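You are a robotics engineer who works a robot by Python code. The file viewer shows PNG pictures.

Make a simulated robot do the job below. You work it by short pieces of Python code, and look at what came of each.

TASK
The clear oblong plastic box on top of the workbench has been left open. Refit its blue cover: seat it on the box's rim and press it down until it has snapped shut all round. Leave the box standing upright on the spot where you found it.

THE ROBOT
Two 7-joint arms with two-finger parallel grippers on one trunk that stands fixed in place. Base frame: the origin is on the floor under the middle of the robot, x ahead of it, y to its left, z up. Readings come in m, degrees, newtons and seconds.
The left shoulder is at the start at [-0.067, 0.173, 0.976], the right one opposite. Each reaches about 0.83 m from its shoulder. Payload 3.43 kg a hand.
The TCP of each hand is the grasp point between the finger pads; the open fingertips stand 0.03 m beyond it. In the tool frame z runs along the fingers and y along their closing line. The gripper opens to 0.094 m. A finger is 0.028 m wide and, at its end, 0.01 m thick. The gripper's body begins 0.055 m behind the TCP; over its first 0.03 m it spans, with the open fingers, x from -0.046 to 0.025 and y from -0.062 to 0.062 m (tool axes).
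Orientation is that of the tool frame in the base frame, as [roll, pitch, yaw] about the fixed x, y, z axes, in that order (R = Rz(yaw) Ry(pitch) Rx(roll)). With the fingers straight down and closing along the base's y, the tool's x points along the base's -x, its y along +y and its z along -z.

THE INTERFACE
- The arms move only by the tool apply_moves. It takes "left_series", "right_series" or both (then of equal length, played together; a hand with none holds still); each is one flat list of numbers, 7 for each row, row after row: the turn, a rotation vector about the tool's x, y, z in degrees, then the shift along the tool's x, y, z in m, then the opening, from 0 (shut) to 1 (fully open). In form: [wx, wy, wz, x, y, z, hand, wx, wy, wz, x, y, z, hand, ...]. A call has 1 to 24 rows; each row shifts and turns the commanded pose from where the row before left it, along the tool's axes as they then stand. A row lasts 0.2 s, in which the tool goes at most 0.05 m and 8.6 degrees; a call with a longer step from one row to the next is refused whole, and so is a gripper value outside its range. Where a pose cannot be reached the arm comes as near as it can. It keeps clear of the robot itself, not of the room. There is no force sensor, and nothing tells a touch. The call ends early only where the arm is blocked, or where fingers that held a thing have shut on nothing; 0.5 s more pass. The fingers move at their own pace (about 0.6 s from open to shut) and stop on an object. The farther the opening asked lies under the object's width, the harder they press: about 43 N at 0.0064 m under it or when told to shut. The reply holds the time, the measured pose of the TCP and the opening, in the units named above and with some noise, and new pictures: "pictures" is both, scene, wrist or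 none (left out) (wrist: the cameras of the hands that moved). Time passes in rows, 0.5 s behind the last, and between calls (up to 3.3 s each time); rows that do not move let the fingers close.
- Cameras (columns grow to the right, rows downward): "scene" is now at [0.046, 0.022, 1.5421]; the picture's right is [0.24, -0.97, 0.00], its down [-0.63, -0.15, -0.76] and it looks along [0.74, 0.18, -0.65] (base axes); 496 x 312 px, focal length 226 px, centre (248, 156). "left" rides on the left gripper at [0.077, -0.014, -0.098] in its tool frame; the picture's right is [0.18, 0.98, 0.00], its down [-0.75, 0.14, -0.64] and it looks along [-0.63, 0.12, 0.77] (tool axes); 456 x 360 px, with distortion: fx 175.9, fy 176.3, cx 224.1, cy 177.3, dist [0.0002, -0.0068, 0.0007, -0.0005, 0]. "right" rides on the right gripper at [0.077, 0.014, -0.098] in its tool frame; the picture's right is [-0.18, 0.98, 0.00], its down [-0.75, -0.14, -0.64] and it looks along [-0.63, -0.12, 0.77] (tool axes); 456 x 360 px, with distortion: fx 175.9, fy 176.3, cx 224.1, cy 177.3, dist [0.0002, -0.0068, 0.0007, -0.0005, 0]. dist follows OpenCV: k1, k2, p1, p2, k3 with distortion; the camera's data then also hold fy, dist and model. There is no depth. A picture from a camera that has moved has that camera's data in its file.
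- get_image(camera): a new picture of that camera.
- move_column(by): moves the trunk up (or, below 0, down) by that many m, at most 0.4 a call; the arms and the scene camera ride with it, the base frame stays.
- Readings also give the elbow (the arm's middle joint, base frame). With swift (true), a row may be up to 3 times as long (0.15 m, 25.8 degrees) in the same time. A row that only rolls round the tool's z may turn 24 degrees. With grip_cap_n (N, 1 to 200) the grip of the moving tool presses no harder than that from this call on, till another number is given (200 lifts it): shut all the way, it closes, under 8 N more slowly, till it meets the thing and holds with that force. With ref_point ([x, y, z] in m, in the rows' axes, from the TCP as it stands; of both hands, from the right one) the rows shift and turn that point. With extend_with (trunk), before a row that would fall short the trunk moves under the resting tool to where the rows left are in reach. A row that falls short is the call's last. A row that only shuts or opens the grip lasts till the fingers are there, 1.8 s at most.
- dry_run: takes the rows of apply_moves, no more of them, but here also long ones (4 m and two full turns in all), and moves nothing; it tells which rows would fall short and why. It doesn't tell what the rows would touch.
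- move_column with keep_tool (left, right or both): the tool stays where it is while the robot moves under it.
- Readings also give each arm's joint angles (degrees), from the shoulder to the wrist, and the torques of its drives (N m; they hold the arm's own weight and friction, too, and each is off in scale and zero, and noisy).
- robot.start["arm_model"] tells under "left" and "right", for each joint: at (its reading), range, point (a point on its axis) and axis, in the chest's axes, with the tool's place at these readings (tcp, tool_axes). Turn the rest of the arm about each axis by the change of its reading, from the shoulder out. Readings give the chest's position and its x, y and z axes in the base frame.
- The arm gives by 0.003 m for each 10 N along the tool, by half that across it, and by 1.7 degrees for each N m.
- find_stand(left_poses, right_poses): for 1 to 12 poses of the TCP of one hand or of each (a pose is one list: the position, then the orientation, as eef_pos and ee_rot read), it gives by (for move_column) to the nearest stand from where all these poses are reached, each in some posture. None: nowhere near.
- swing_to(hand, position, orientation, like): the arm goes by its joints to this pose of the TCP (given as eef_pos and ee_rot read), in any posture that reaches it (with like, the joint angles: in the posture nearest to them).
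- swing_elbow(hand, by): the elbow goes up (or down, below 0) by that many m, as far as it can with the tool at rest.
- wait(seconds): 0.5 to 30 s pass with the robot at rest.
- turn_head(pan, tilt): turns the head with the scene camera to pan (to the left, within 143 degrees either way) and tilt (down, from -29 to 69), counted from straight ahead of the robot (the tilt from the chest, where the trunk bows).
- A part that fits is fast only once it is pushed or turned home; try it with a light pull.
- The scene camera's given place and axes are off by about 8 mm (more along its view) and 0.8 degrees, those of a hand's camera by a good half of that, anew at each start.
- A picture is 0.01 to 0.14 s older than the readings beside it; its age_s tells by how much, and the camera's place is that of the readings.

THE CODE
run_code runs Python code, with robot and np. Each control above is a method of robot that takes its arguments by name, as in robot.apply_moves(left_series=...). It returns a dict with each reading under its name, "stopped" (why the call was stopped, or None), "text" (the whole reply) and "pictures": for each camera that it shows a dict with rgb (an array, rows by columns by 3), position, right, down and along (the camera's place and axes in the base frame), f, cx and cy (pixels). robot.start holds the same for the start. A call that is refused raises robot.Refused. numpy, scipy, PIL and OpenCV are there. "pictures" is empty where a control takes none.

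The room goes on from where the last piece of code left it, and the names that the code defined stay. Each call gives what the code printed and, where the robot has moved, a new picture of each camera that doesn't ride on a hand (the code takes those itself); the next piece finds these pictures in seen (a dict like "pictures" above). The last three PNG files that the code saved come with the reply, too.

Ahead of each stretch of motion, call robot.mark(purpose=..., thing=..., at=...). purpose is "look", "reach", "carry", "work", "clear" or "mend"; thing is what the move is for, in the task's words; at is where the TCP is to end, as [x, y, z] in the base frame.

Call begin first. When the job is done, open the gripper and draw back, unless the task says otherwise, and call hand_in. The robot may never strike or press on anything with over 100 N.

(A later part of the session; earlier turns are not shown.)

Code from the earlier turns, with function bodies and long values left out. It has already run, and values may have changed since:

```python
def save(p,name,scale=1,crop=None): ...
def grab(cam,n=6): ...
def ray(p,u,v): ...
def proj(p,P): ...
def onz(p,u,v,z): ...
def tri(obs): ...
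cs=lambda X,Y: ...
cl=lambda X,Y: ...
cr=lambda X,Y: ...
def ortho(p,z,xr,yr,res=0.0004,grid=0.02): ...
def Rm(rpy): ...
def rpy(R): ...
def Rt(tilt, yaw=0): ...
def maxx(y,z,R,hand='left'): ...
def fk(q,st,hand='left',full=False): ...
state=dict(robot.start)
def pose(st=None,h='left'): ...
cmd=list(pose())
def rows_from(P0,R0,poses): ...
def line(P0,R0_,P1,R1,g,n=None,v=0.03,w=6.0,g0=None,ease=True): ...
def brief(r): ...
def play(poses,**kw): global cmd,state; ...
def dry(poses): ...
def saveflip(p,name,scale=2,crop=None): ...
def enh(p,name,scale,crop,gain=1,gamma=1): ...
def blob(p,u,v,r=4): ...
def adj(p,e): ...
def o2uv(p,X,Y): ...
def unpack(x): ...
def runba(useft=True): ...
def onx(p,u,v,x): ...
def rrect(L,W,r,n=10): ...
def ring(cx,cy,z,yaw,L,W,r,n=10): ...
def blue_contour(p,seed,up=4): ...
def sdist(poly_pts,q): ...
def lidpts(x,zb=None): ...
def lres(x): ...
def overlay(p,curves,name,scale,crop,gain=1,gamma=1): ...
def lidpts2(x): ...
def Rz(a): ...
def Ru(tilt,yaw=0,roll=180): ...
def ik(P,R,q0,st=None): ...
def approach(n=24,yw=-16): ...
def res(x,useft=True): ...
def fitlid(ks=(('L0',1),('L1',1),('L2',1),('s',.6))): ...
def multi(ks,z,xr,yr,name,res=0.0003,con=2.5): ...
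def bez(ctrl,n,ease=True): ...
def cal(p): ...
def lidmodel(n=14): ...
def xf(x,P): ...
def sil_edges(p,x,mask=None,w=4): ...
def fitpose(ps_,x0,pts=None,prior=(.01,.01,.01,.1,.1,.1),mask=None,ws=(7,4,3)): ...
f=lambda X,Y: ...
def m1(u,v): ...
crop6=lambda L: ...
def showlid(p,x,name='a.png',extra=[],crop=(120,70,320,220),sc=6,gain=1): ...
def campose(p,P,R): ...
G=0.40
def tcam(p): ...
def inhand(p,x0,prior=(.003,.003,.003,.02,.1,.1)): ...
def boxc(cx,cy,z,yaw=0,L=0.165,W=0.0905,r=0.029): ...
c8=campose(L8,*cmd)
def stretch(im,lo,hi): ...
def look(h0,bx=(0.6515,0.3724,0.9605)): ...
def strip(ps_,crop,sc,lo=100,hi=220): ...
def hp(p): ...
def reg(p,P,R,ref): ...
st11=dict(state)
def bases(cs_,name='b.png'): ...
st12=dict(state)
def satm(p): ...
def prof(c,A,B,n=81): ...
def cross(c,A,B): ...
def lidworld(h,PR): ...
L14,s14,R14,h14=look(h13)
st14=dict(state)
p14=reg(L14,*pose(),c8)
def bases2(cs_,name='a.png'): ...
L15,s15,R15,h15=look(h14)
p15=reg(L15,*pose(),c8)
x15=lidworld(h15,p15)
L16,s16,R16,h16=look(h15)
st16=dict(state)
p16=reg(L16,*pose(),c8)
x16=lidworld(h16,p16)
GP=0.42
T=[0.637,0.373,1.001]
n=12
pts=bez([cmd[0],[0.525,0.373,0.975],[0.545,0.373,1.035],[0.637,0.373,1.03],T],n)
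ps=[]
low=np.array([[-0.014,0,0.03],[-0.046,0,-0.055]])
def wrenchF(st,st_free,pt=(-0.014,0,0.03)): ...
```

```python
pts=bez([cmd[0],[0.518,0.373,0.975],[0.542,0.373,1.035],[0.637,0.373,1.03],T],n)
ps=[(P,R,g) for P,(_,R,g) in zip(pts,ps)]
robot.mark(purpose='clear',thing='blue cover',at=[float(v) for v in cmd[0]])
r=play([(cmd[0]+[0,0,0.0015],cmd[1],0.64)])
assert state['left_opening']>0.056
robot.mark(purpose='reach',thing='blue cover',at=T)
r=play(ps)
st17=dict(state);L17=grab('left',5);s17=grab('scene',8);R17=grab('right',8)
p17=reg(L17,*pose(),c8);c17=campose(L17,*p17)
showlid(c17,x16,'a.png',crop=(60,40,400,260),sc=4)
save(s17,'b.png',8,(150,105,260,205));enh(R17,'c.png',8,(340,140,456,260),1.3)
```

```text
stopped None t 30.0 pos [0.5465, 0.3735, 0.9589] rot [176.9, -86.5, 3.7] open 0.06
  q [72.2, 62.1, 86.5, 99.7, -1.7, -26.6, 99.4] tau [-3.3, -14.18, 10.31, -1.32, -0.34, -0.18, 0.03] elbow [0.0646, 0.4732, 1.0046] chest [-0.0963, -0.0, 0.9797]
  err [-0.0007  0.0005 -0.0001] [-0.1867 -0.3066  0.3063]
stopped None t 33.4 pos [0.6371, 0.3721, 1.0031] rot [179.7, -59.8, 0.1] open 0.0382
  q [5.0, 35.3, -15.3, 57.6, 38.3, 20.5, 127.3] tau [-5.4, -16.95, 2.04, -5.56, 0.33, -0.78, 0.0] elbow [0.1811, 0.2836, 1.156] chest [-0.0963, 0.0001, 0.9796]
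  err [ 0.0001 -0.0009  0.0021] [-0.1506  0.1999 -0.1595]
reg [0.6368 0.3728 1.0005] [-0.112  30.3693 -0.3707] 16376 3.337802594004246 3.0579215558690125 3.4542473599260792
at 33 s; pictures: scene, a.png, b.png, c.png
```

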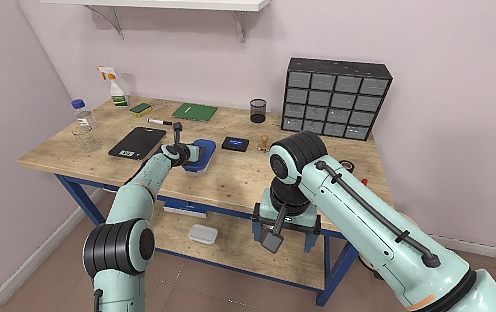

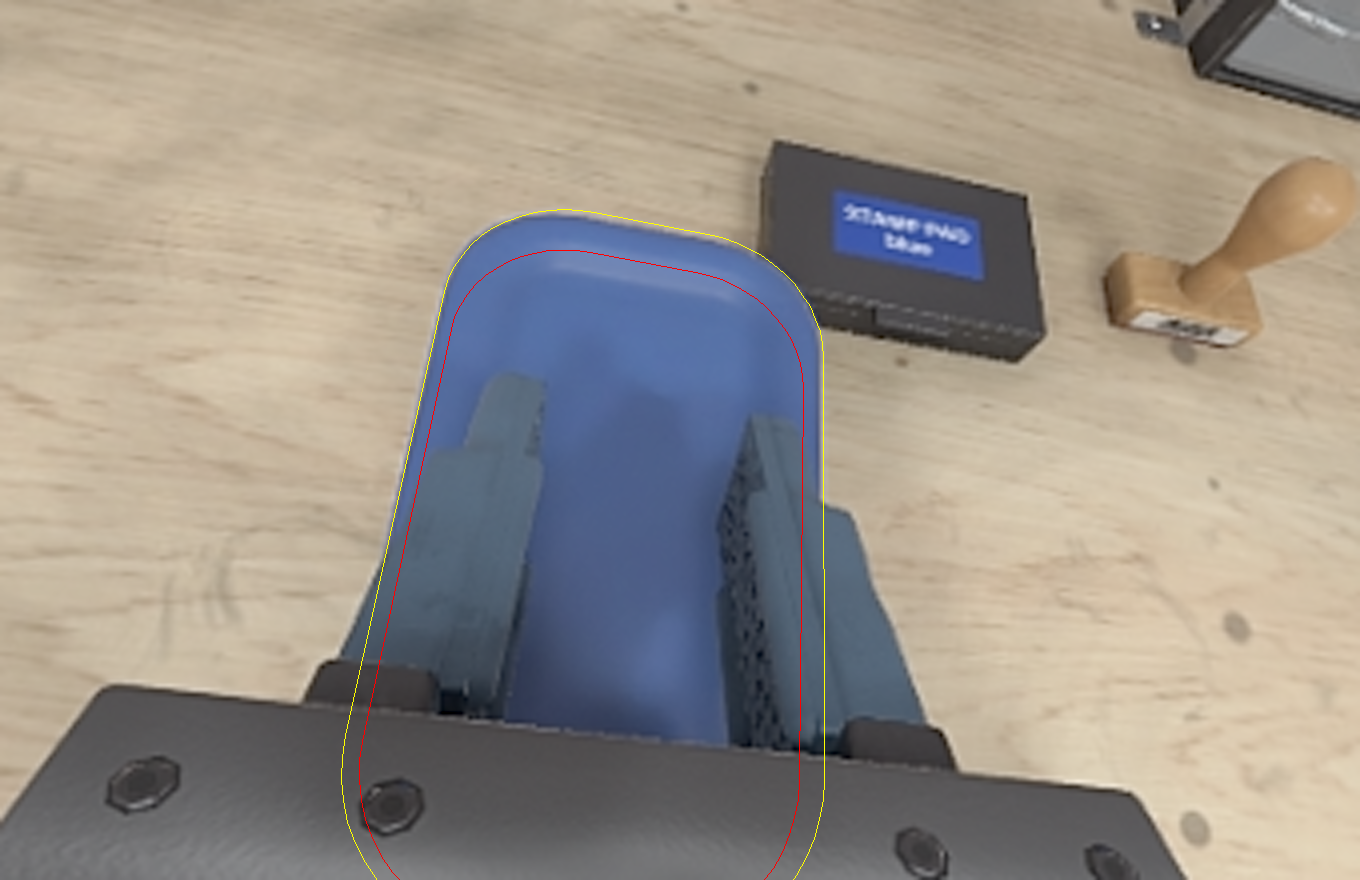

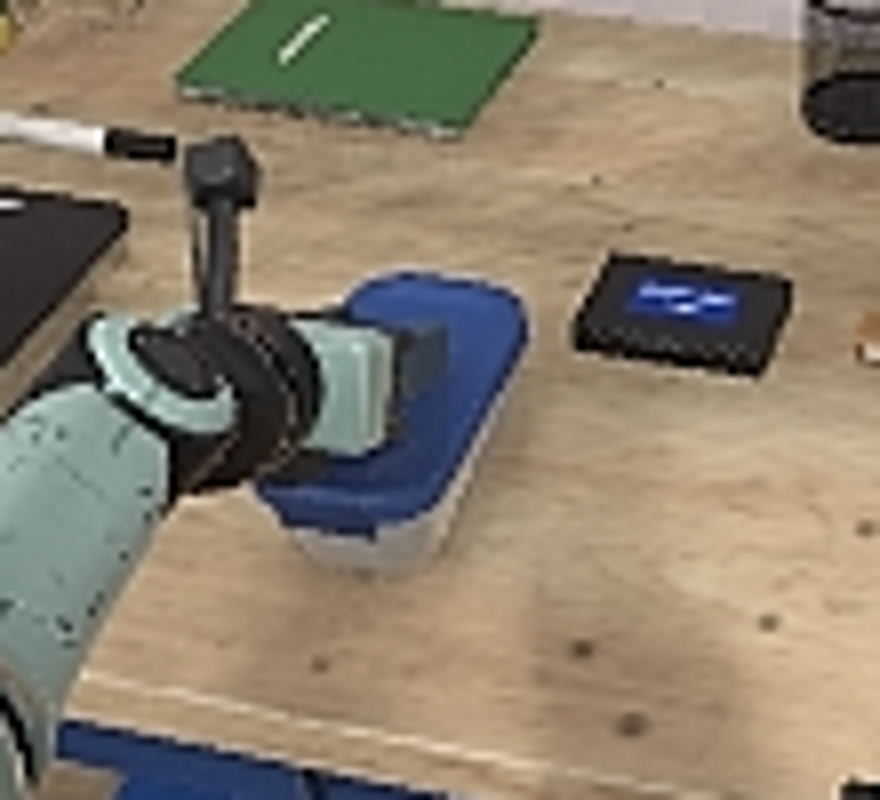

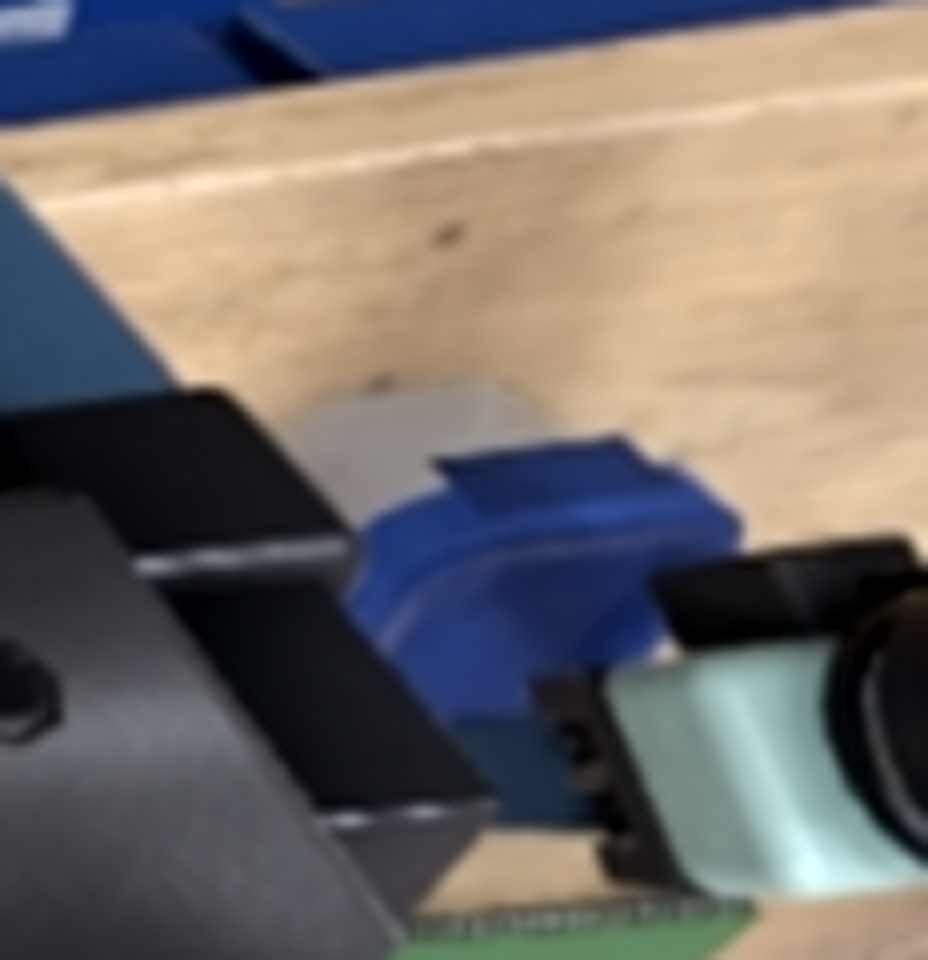

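```python
p17=(cmd[0].copy(),cmd[1].copy());c17=campose(L17,*p17)
def lidedge(s,Rr):
    a=np.asarray(s['rgb'],float);b=(a[...,2]-a[...,0])/a.sum(2)
    f=lambda w:np.clip((w+0.05)/0.25,0,1).sum()
    a=np.asarray(Rr['rgb'],float);c=(a[...,2]-a[...,0])/a.sum(2)
    return np.round([f(b[135:144,199:210])/11,f(b[169:176,186:196])/10,f(c[191:202,398:414])/16],2)
def mtop(u,v): return v<150+(u-160)*0.1
def presslook(ref_st):
    L=grab('left',4);s=grab('scene',6);Rr=grab('right',6)
    print('F',wrenchF(state,ref_st))
    p=reg(L,*pose(),c17);c=campose(L,*p);print('tip',p[0]+p[1]@np.array([-0.014,0,0.03]),'edges',lidedge(s,Rr))
    x=fitpose([c],x16,mask=mtop,ws=(4,3),prior=(.005,.005,.005,.005,.01,.1))
    showlid(c,x17,'a.png',crop=(110,60,330,240),sc=5)
    save(s,'b.png',8,(150,105,260,205));enh(Rr,'c.png',8,(340,140,456,260),1.3)
    return L,s,Rr,p,x
x17=fitpose([c17],x16,mask=mtop,ws=(4,3),prior=(.005,.005,.005,.005,.01,.1));print(lidedge(s17,R17))
T=[0.637,0.373,0.985]
robot.mark(purpose='work',thing='blue cover',at=T)
r=play(line(*cmd,T,Ru(60),GP,n=7,ease=False));st18=dict(state)
o18=presslook(st17)
```

```text
pose [0.6566 0.3738 0.9692] [ 0.5433 -0.1222  1.0049] n [82] rms 0.2953133078555793
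[4.41 2.51 5.92]
stopped None t 35.1 pos [0.6367, 0.3727, 0.9922] rot [179.9, -60.5, 0.1] open 0.0382
  q [7.1, 35.5, -12.0, 59.3, 40.1, 17.9, 123.6] tau [-3.49, -10.96, 1.04, -2.48, -0.04, 0.31, -0.01] elbow [0.1781, 0.2885, 1.1526] chest [-0.0969, 0.0001, 0.9796]
  err [-0.0003 -0.0003  0.0072] [-0.0492 -0.5     0.0132]
F [0.8888 0.4744 7.773 ]
reg [0.6366 0.3736 0.9905] [ 0.1128 29.3316  0.1152] 21302 1.705193790949019 0.9739730280888244 2.940067426232878
tip [0.6559 0.3737 0.9636] edges [4.27 2.44 5.97]
pose [0.6565 0.3737 0.969 ] [ 0.8585 -0.0859  0.9503] n [89] rms 0.2993622825655212
at 35 s; pictures: scene, a.png, b.png, c.png
```

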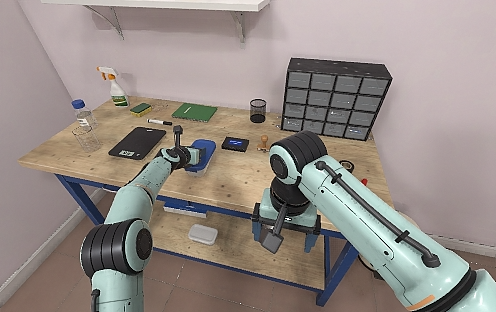

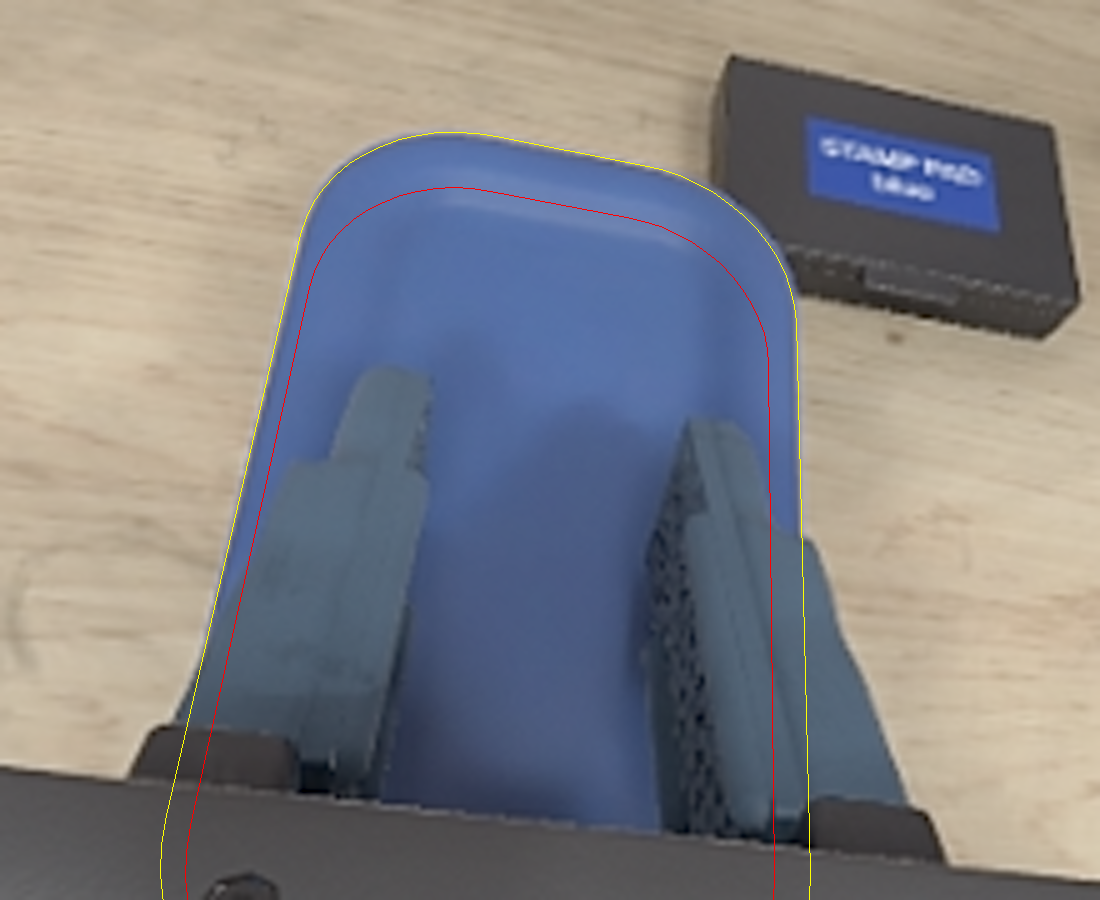

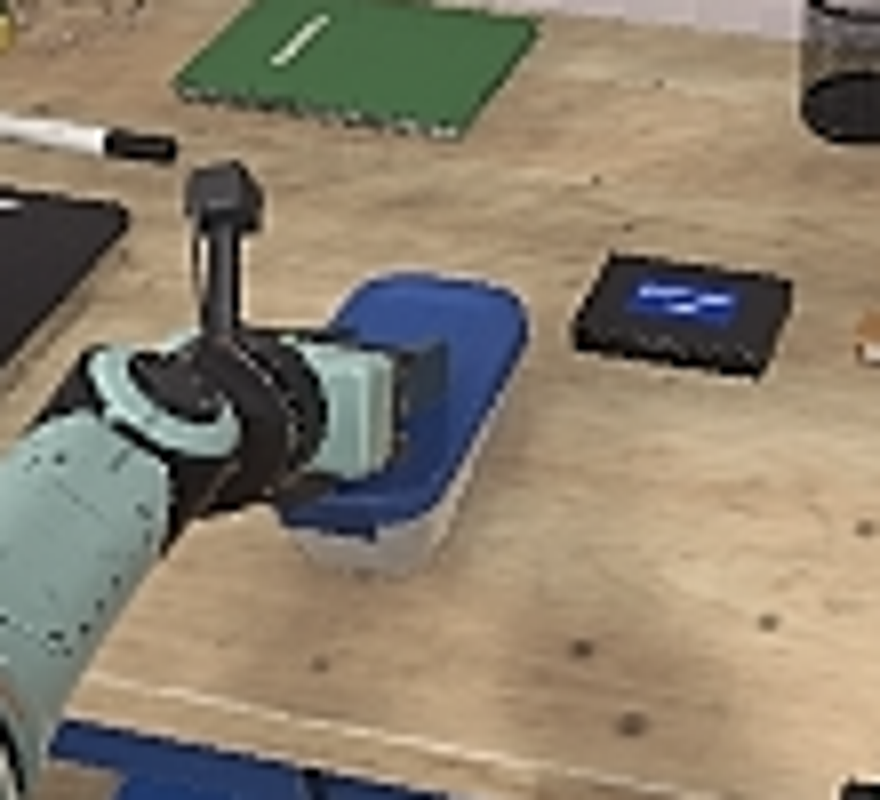

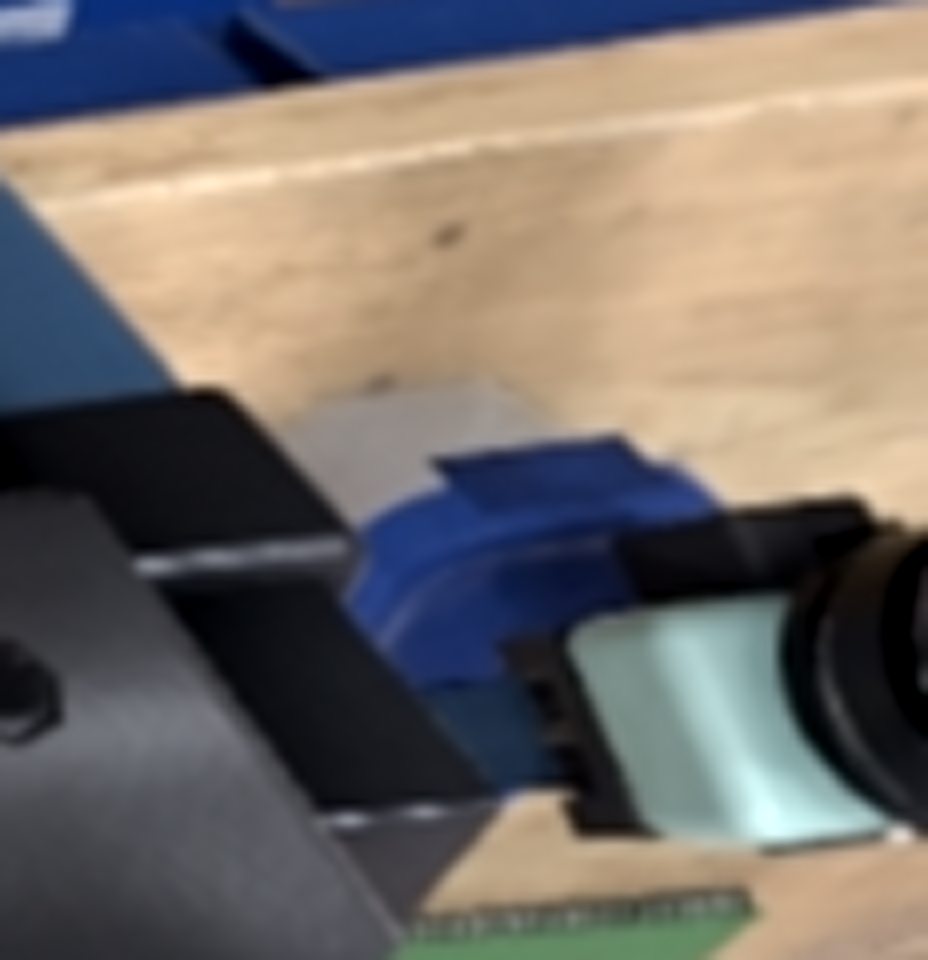

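```python
T=[0.637,0.373,0.971]
robot.mark(purpose='work',thing='blue cover',at=T)
r=play(line(*cmd,T,Ru(60),GP,n=6,ease=False));st19=dict(state)
print(r['text'][:300])
o19=presslook(st17)
```

```text
stopped None t 36.6 pos [0.6366, 0.373, 0.992] rot [-179.9, -61.9, 0.0] open 0.0382
  q [9.1, 35.3, -8.5, 60.5, 41.7, 15.4, 120.2] tau [-0.49, -0.18, -1.01, 2.8, -0.56, 1.84, 0.0] elbow [0.1759, 0.2923, 1.1554] chest [-0.0983, -0.0, 0.9809]
  err [-0.0004  0.      0.021 ] [ 0.0486 -1.9     0.0874]
time_s: 36.6
left_eef_pos: [0.6366, 0.373, 0.992]
left_ee_rot: [-179.9, -61.9, 0.0]
left_opening: 0.0382
left_joint angles: [9.1, 35.3, -8.5, 60.5, 41.7, 15.4, 120.2]
left_joint torques: [-0.49, -0.18, -1.01, 2.8, -0.56, 1.84, 0.0]
left_elbow: [0.1759, 0.2923, 1.1554]
right_eef_pos: [0.2954, 0.0109,
F [-0.1172  0.9892 21.7366]
reg [0.6365 0.3729 0.9887] [ 0.1535 28.0064  0.2829] 21146 2.5031923152782505 1.0440872257396523 2.8744042523959195
tip [0.6564 0.3731 0.9623] edges [4.01 2.4  6.29]
pose [0.6564 0.3739 0.9679] [ 0.8467 -0.1132  0.9393] n [86] rms 0.2942355327451518
at 37 s; pictures: scene, a.png, b.png, c.png
```

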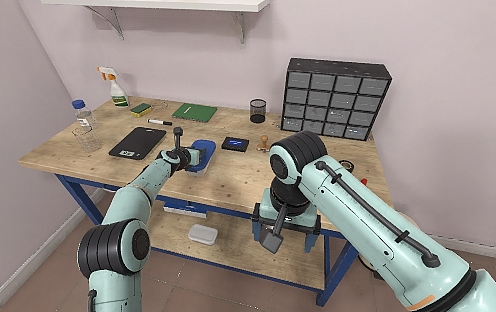

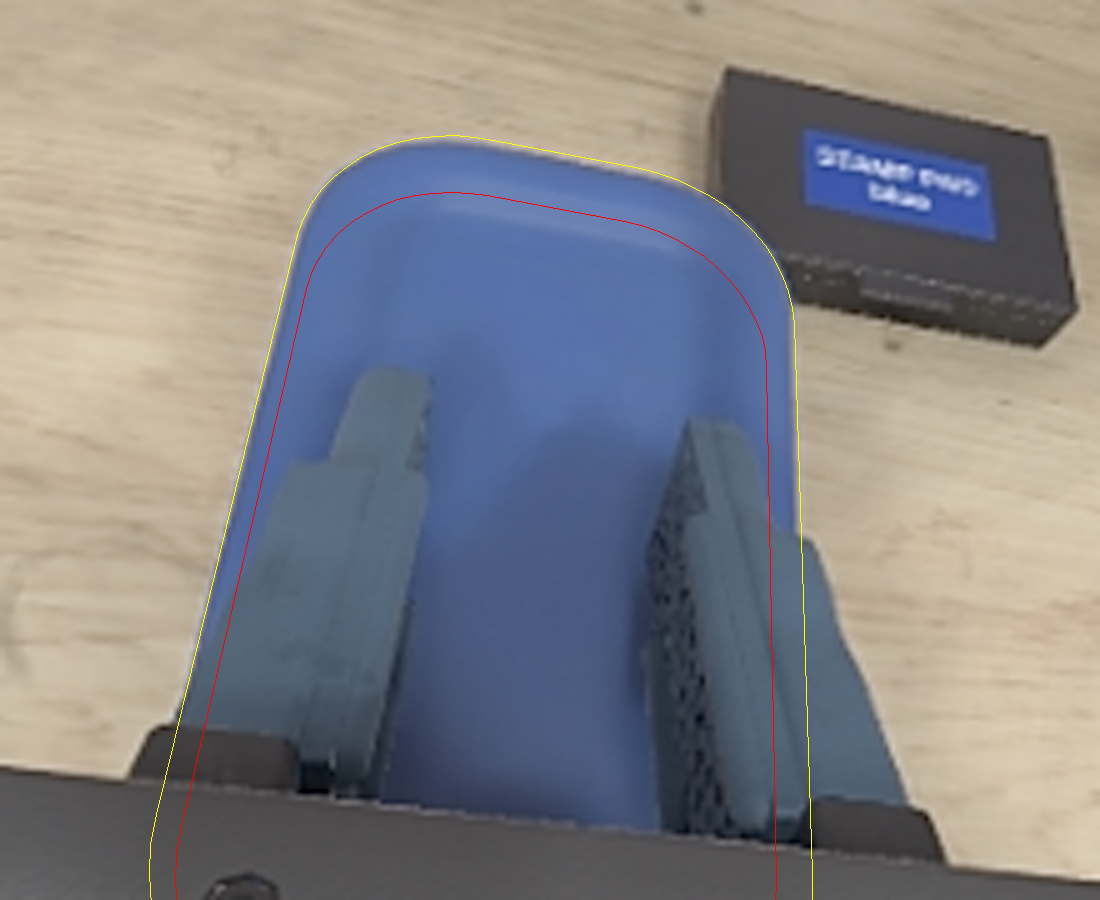

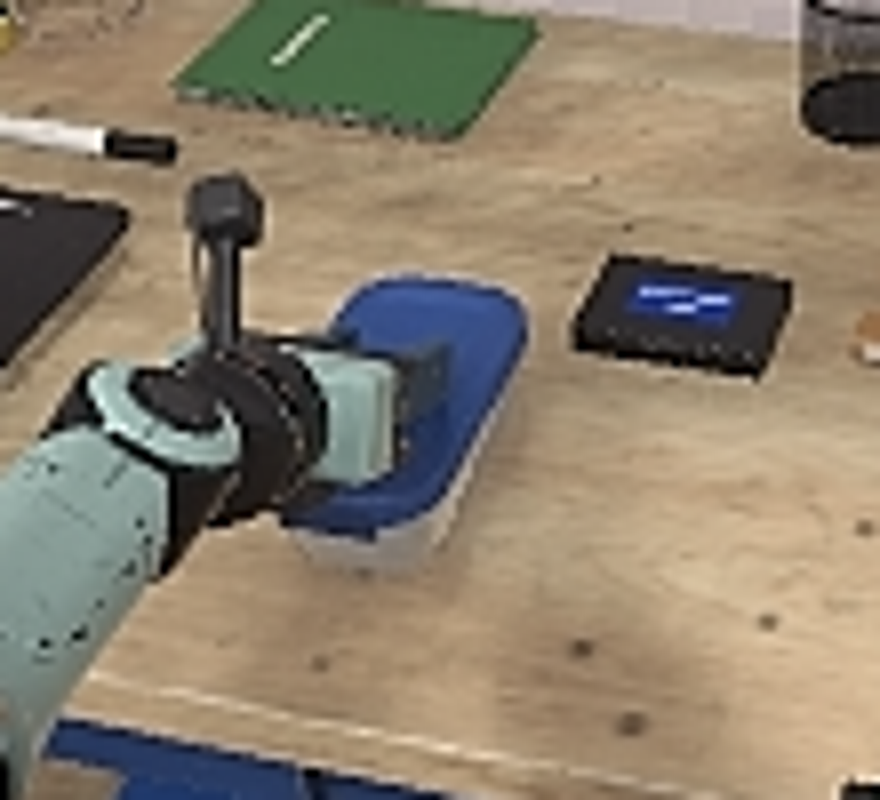

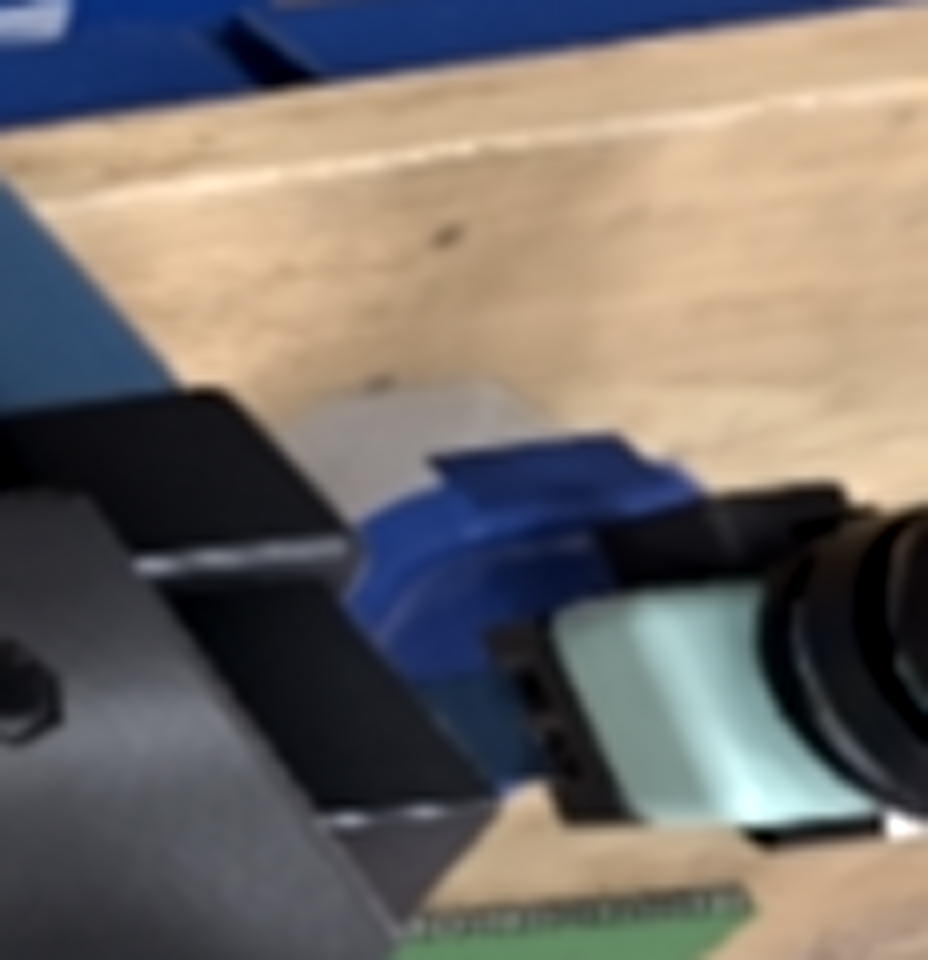

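```python
T=[0.6378,0.373,0.956]
robot.mark(purpose='work',thing='blue cover',at=T)
r=play(line(*cmd,T,Ru(56.5),GP,n=6,ease=False));st20=dict(state)
o20=presslook(st17)
```

```text
stopped None t 38.4 pos [0.6366, 0.373, 0.9922] rot [-179.6, -60.6, 0.2] open 0.0382
  q [6.8, 36.3, -12.8, 58.6, 40.2, 17.7, 124.0] tau [3.62, 15.8, -3.93, 9.53, -1.73, 4.75, -0.09] elbow [0.183, 0.2904, 1.1497] chest [-0.0985, -0.0016, 0.9791]
  err [-0.0012  0.      0.0362] [ 0.2159 -4.0996  0.5412]
F [ 0.2667  1.7366 41.9013]
reg [0.6367 0.3729 0.989 ] [ 0.2406 29.2936  0.5322] 21157 2.4220765778172133 1.0448515543015913 2.9192050653176627
tip [0.656  0.3732 0.9621] edges [3.98 2.53 6.36]
pose [0.6565 0.3739 0.9677] [ 0.8502 -0.1296  0.9321] n [89] rms 0.29609105978243455
at 38 s; pictures: scene, a.png, b.png, c.png
```

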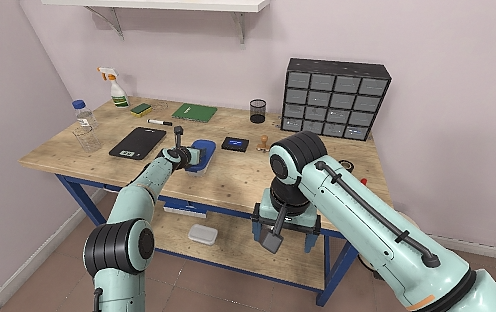

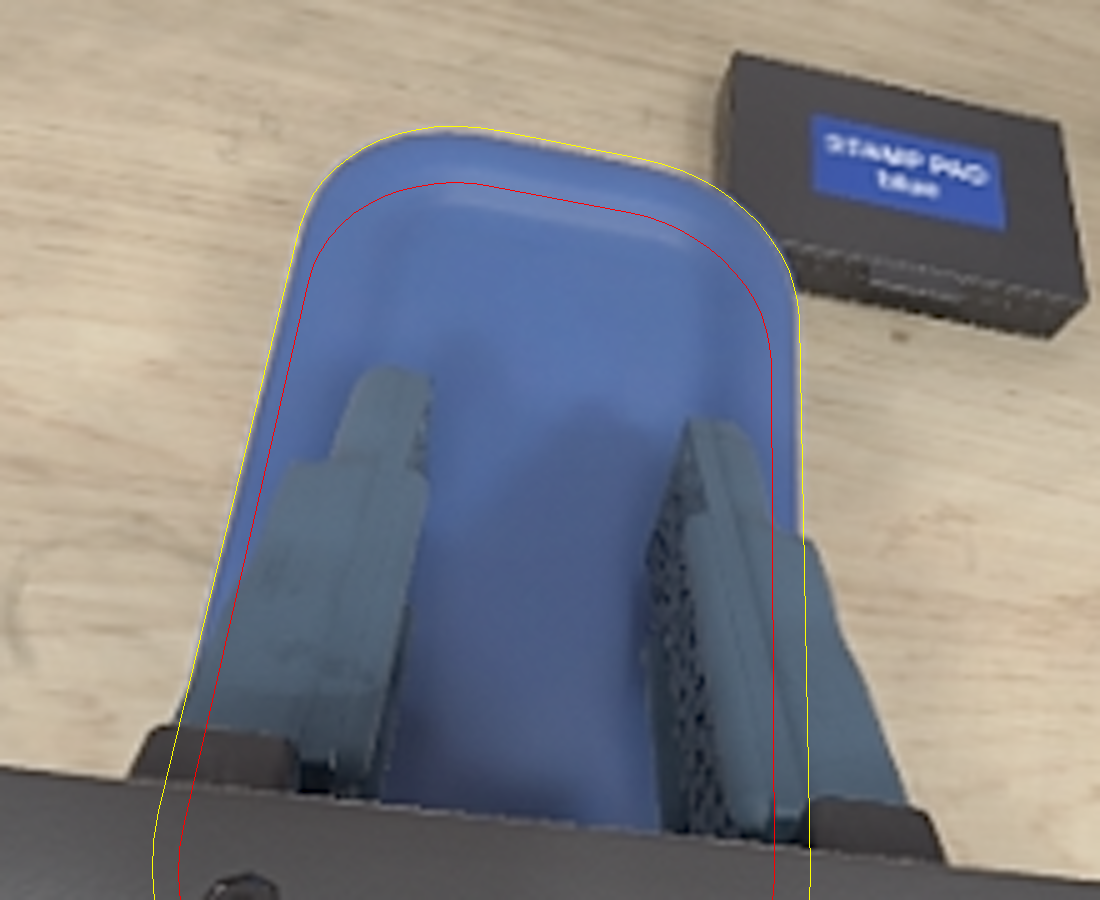

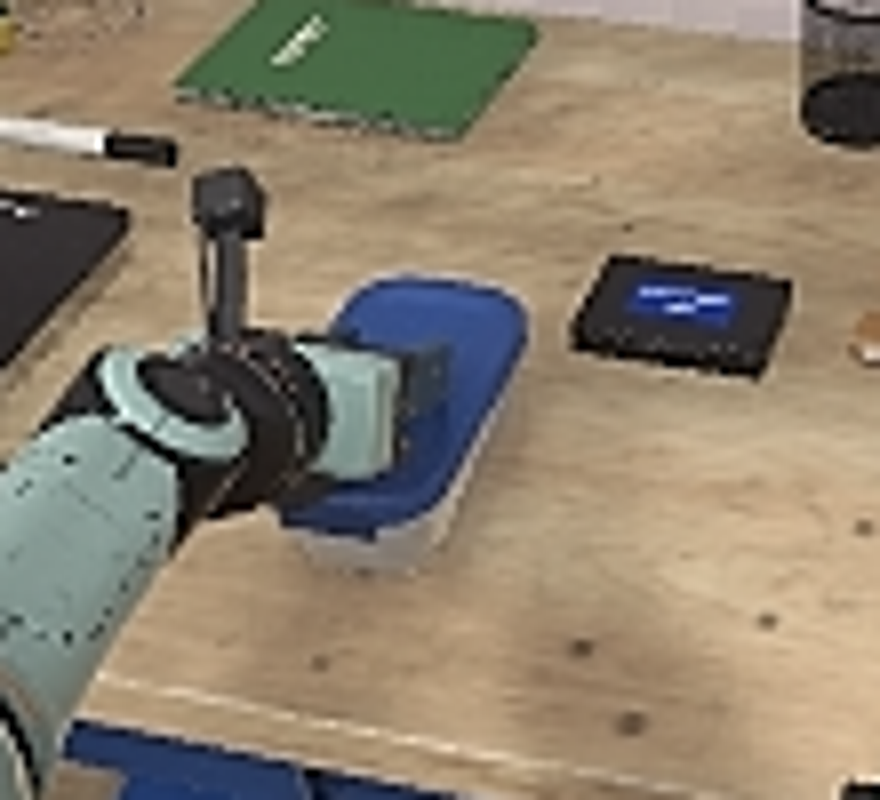

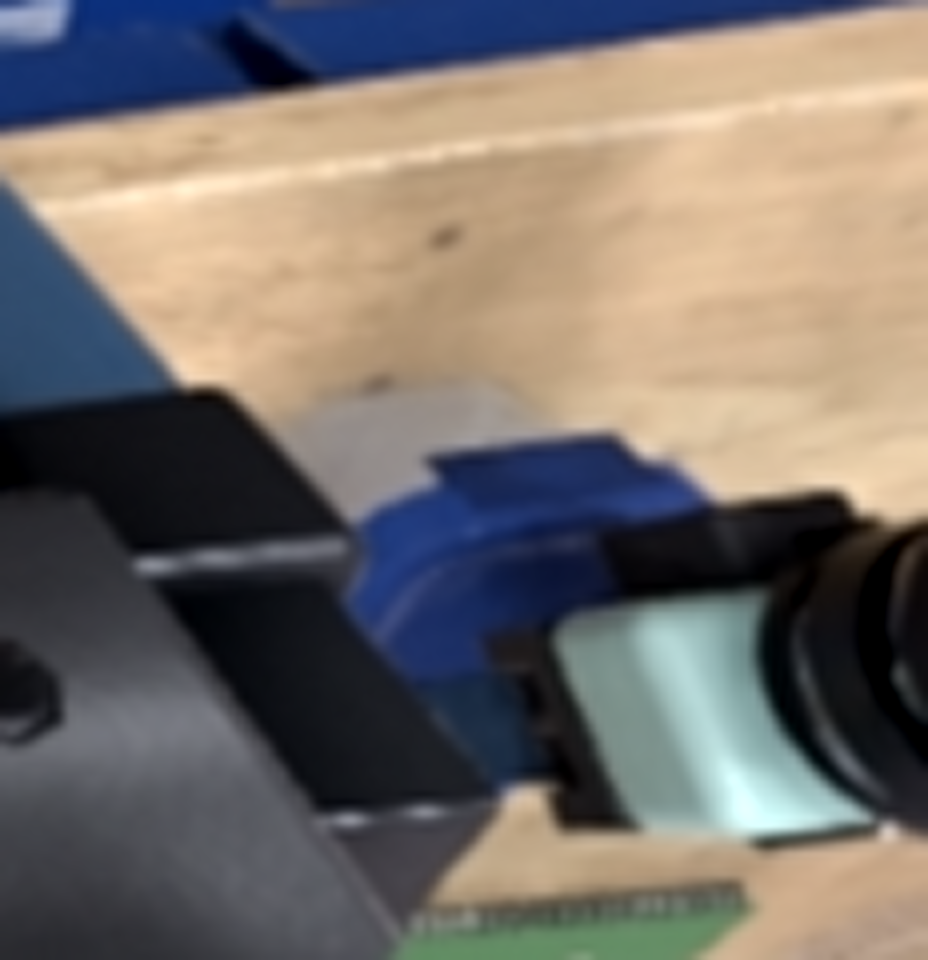

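```python
T=[0.635,0.373,1.003]
robot.mark(purpose='clear',thing='blue cover',at=T)
ps=line(*cmd,[0.637,0.373,0.992],Ru(60),GP,n=4,ease=False)+[(np.array(T),Ru(60),GP)]
r=play(ps);st21=dict(state)
o21=presslook(st17)
```

```text
stopped None t 40.1 pos [0.6342, 0.3742, 1.0017] rot [179.7, -60.0, 0.5] open 0.0382
  q [5.1, 34.7, -15.2, 58.6, 39.2, 20.0, 126.2] tau [-5.6, -17.34, 2.26, -5.67, 0.35, -0.62, -0.03] elbow [0.1779, 0.2849, 1.1604] chest [-0.0959, -0.0004, 0.9801]
  err [-0.0008  0.0012 -0.0013] [-0.15   -0.0007  0.2402]
F [ 1.4763  0.5829 -0.6699]
reg [0.6346 0.3739 1.0015] [-0.0656 29.8635  0.0755] 21464 1.2224237646604512 0.5467782947416775 3.011114517005833
tip [0.6536 0.374  0.9744] edges [4.14 2.66 6.49]
pose [0.6564 0.3739 0.9681] [ 0.5141 -0.1718  0.9896] n [82] rms 0.2876529948160011
at 40 s; pictures: scene, a.png, b.png, c.png
```

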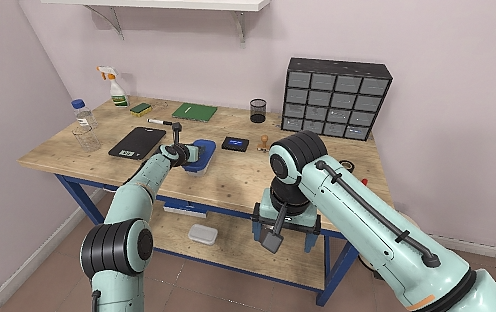

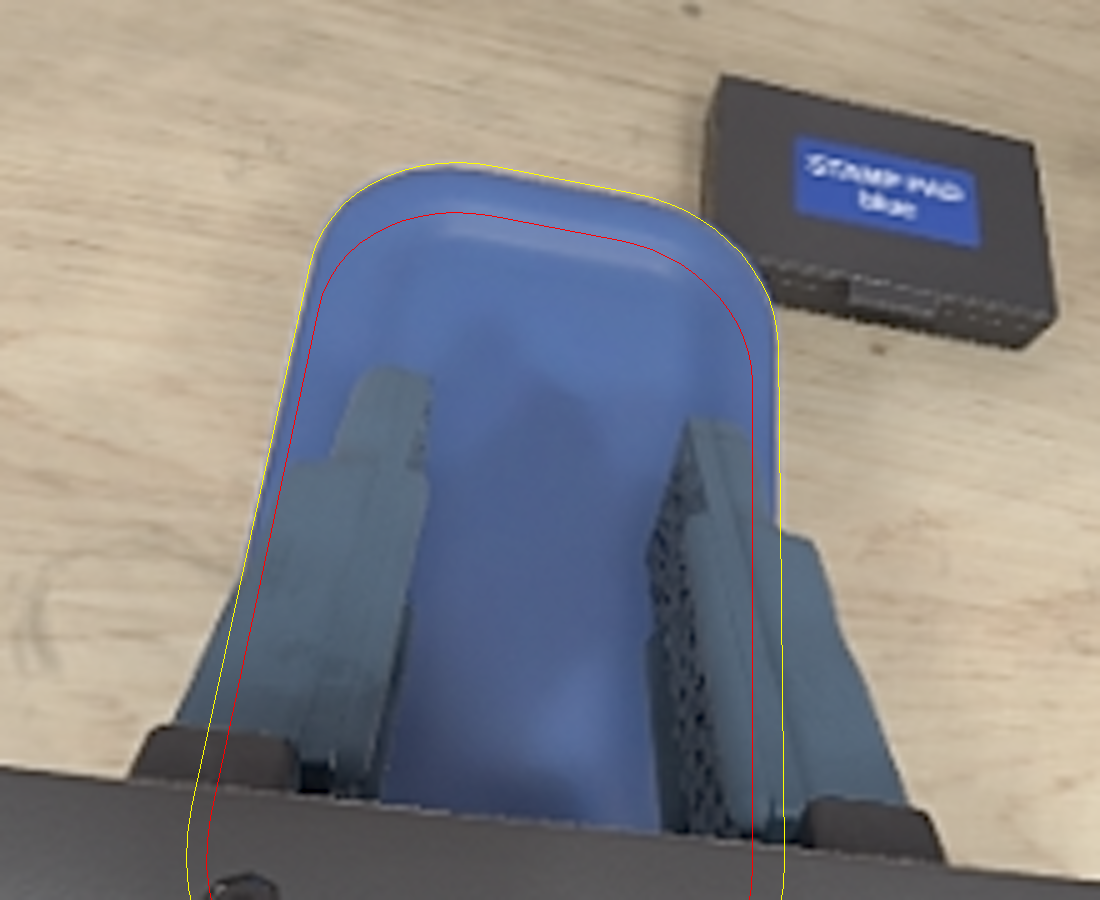

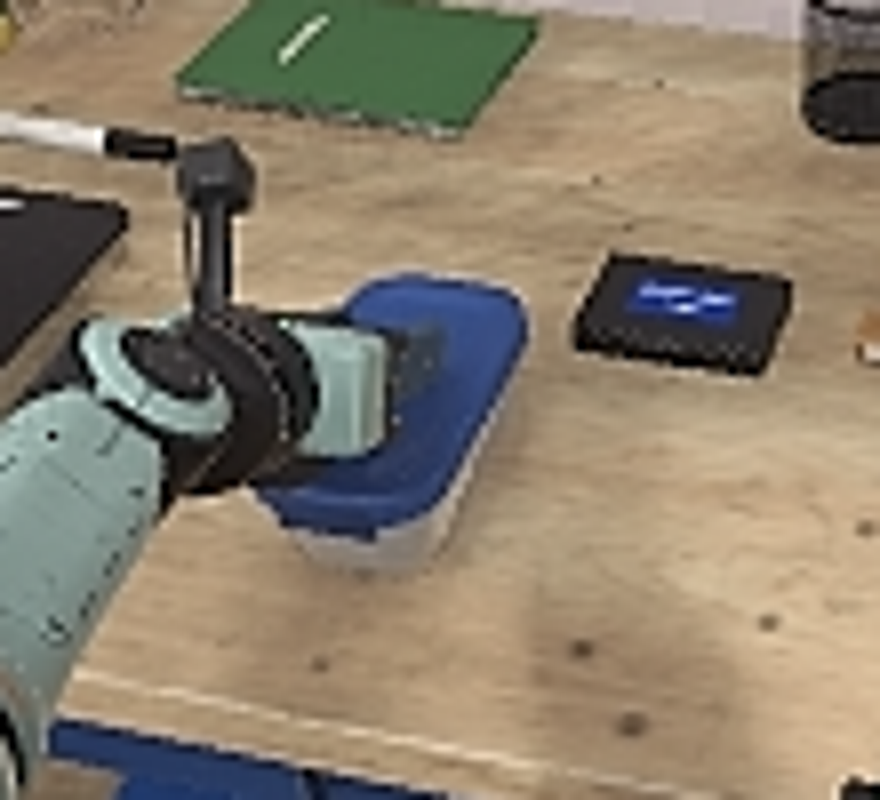

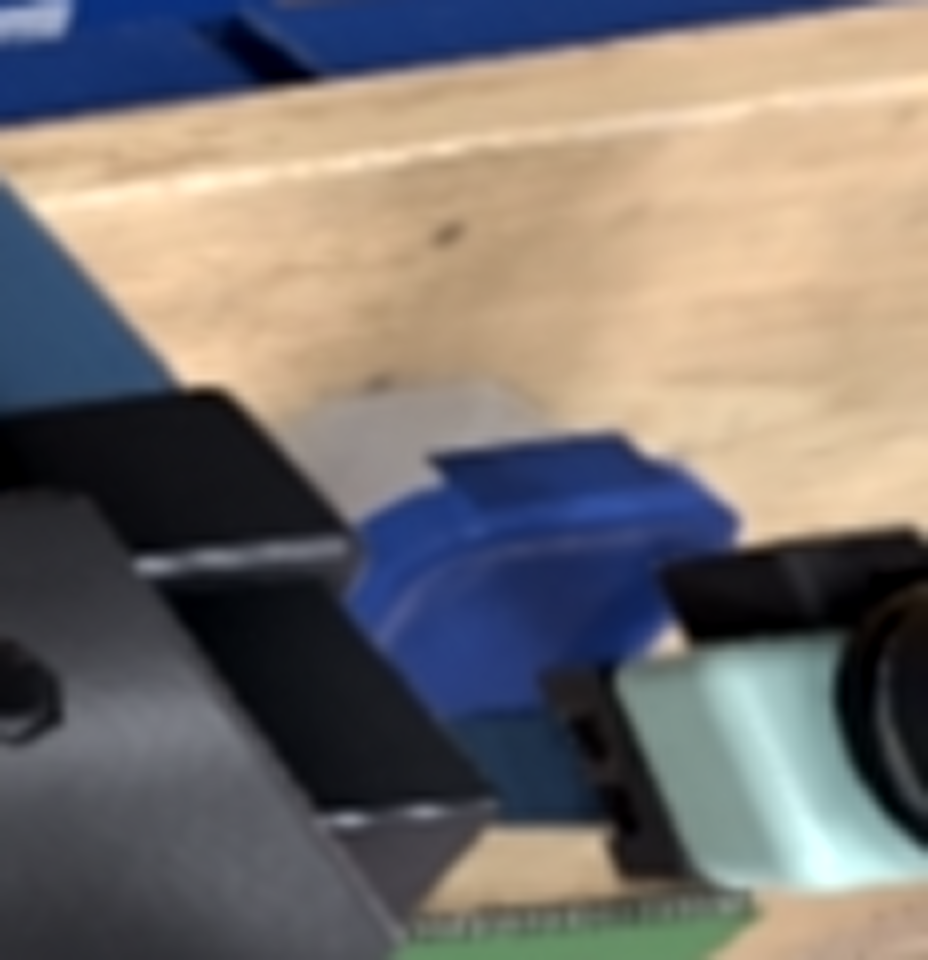

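```python
T=[0.5455,0.3728,0.960]
n=13
pts=bez([cmd[0],[0.615,0.373,1.03],[0.535,0.373,1.035],[0.512,0.3728,0.965],T],n)
ps=[]
for i,P in enumerate(pts):
    s=np.clip((i+1)/(n-2),0,1);e=3*s*s-2*s**3
    ps.append((P,Ru(60+28.5*e,0.4*e),GP+(0.64-GP)*min(1,1.5*e)))
for P,R,g in ps:
    K=low@R.T+P;print(K[:,[0,2]].ravel(),round(g,2))
    assert K[0,2]>0.974 or K[0,0]<0.5755
    assert K[1,2]>0.98 or K[1,0]<0.55
dry(ps)
robot.mark(purpose='reach',thing='blue cover',at=T)
r=play(ps);st22=dict(state)
L22,s22,R22,h22=look(np.array([0.110,0,0.011,0,-0.022,0]))
p22=reg(L22,*pose(),c8)
x22=lidworld(h22,p22);print(x22[:3],np.degrees(x22[3:]))
```

```text
[0.6505 0.9803 0.5607 0.994 ] 0.43
[0.644  0.986  0.5539 0.9969] 0.45
[0.634  0.9915 0.5434 0.9981] 0.48
[0.6206 0.9953 0.5298 0.9966] 0.52
[0.6052 0.9959 0.5145 0.9913] 0.56
[0.5897 0.9927 0.4995 0.9819] 0.61
[0.5763 0.9858 0.487  0.9692] 0.64
[0.5668 0.9765 0.4786 0.9546] 0.64
[0.562  0.9664 0.475  0.9404] 0.64
[0.5618 0.9573 0.4757 0.9286] 0.64
[0.5651 0.9506 0.4793 0.9208] 0.64
[0.5702 0.9467 0.4844 0.9169] 0.64
[0.5751 0.9452 0.4893 0.9155] 0.64
every row is in reach
stopped None t 43.5 pos [0.5459, 0.3722, 0.9601] rot [177.1, -88.7, 3.4] open 0.0605
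  q [72.5, 68.6, 91.5, 100.3, -0.2, -27.2, 90.3] tau [-3.23, -13.75, 10.71, -0.49, -0.34, 0.0, 0.02] elbow [0.061, 0.4724, 0.971] chest [-0.0958, -0.0004, 0.9805]
  err [ 0.0004 -0.0006  0.0001] [-0.0642 -0.2022  0.1009]
inhand [0.1112 0.0004 0.0112] [-0.2845 -0.8884  0.0466] flap [ 0.0259  0.0002 -0.0161] n 75 16 rms 0.174
fk [0.5456 0.3719 0.9597]
reg [0.545  0.3723 0.9595] [0.0895 1.4833 0.3683] 11228 2.751715350421715 1.869820218639948 3.4457804502373586
[0.6564 0.3734 0.9678] [-0.1916  0.5939  0.4179]
at 44 s; pictures: scene, a.png, b.png, c.png
```

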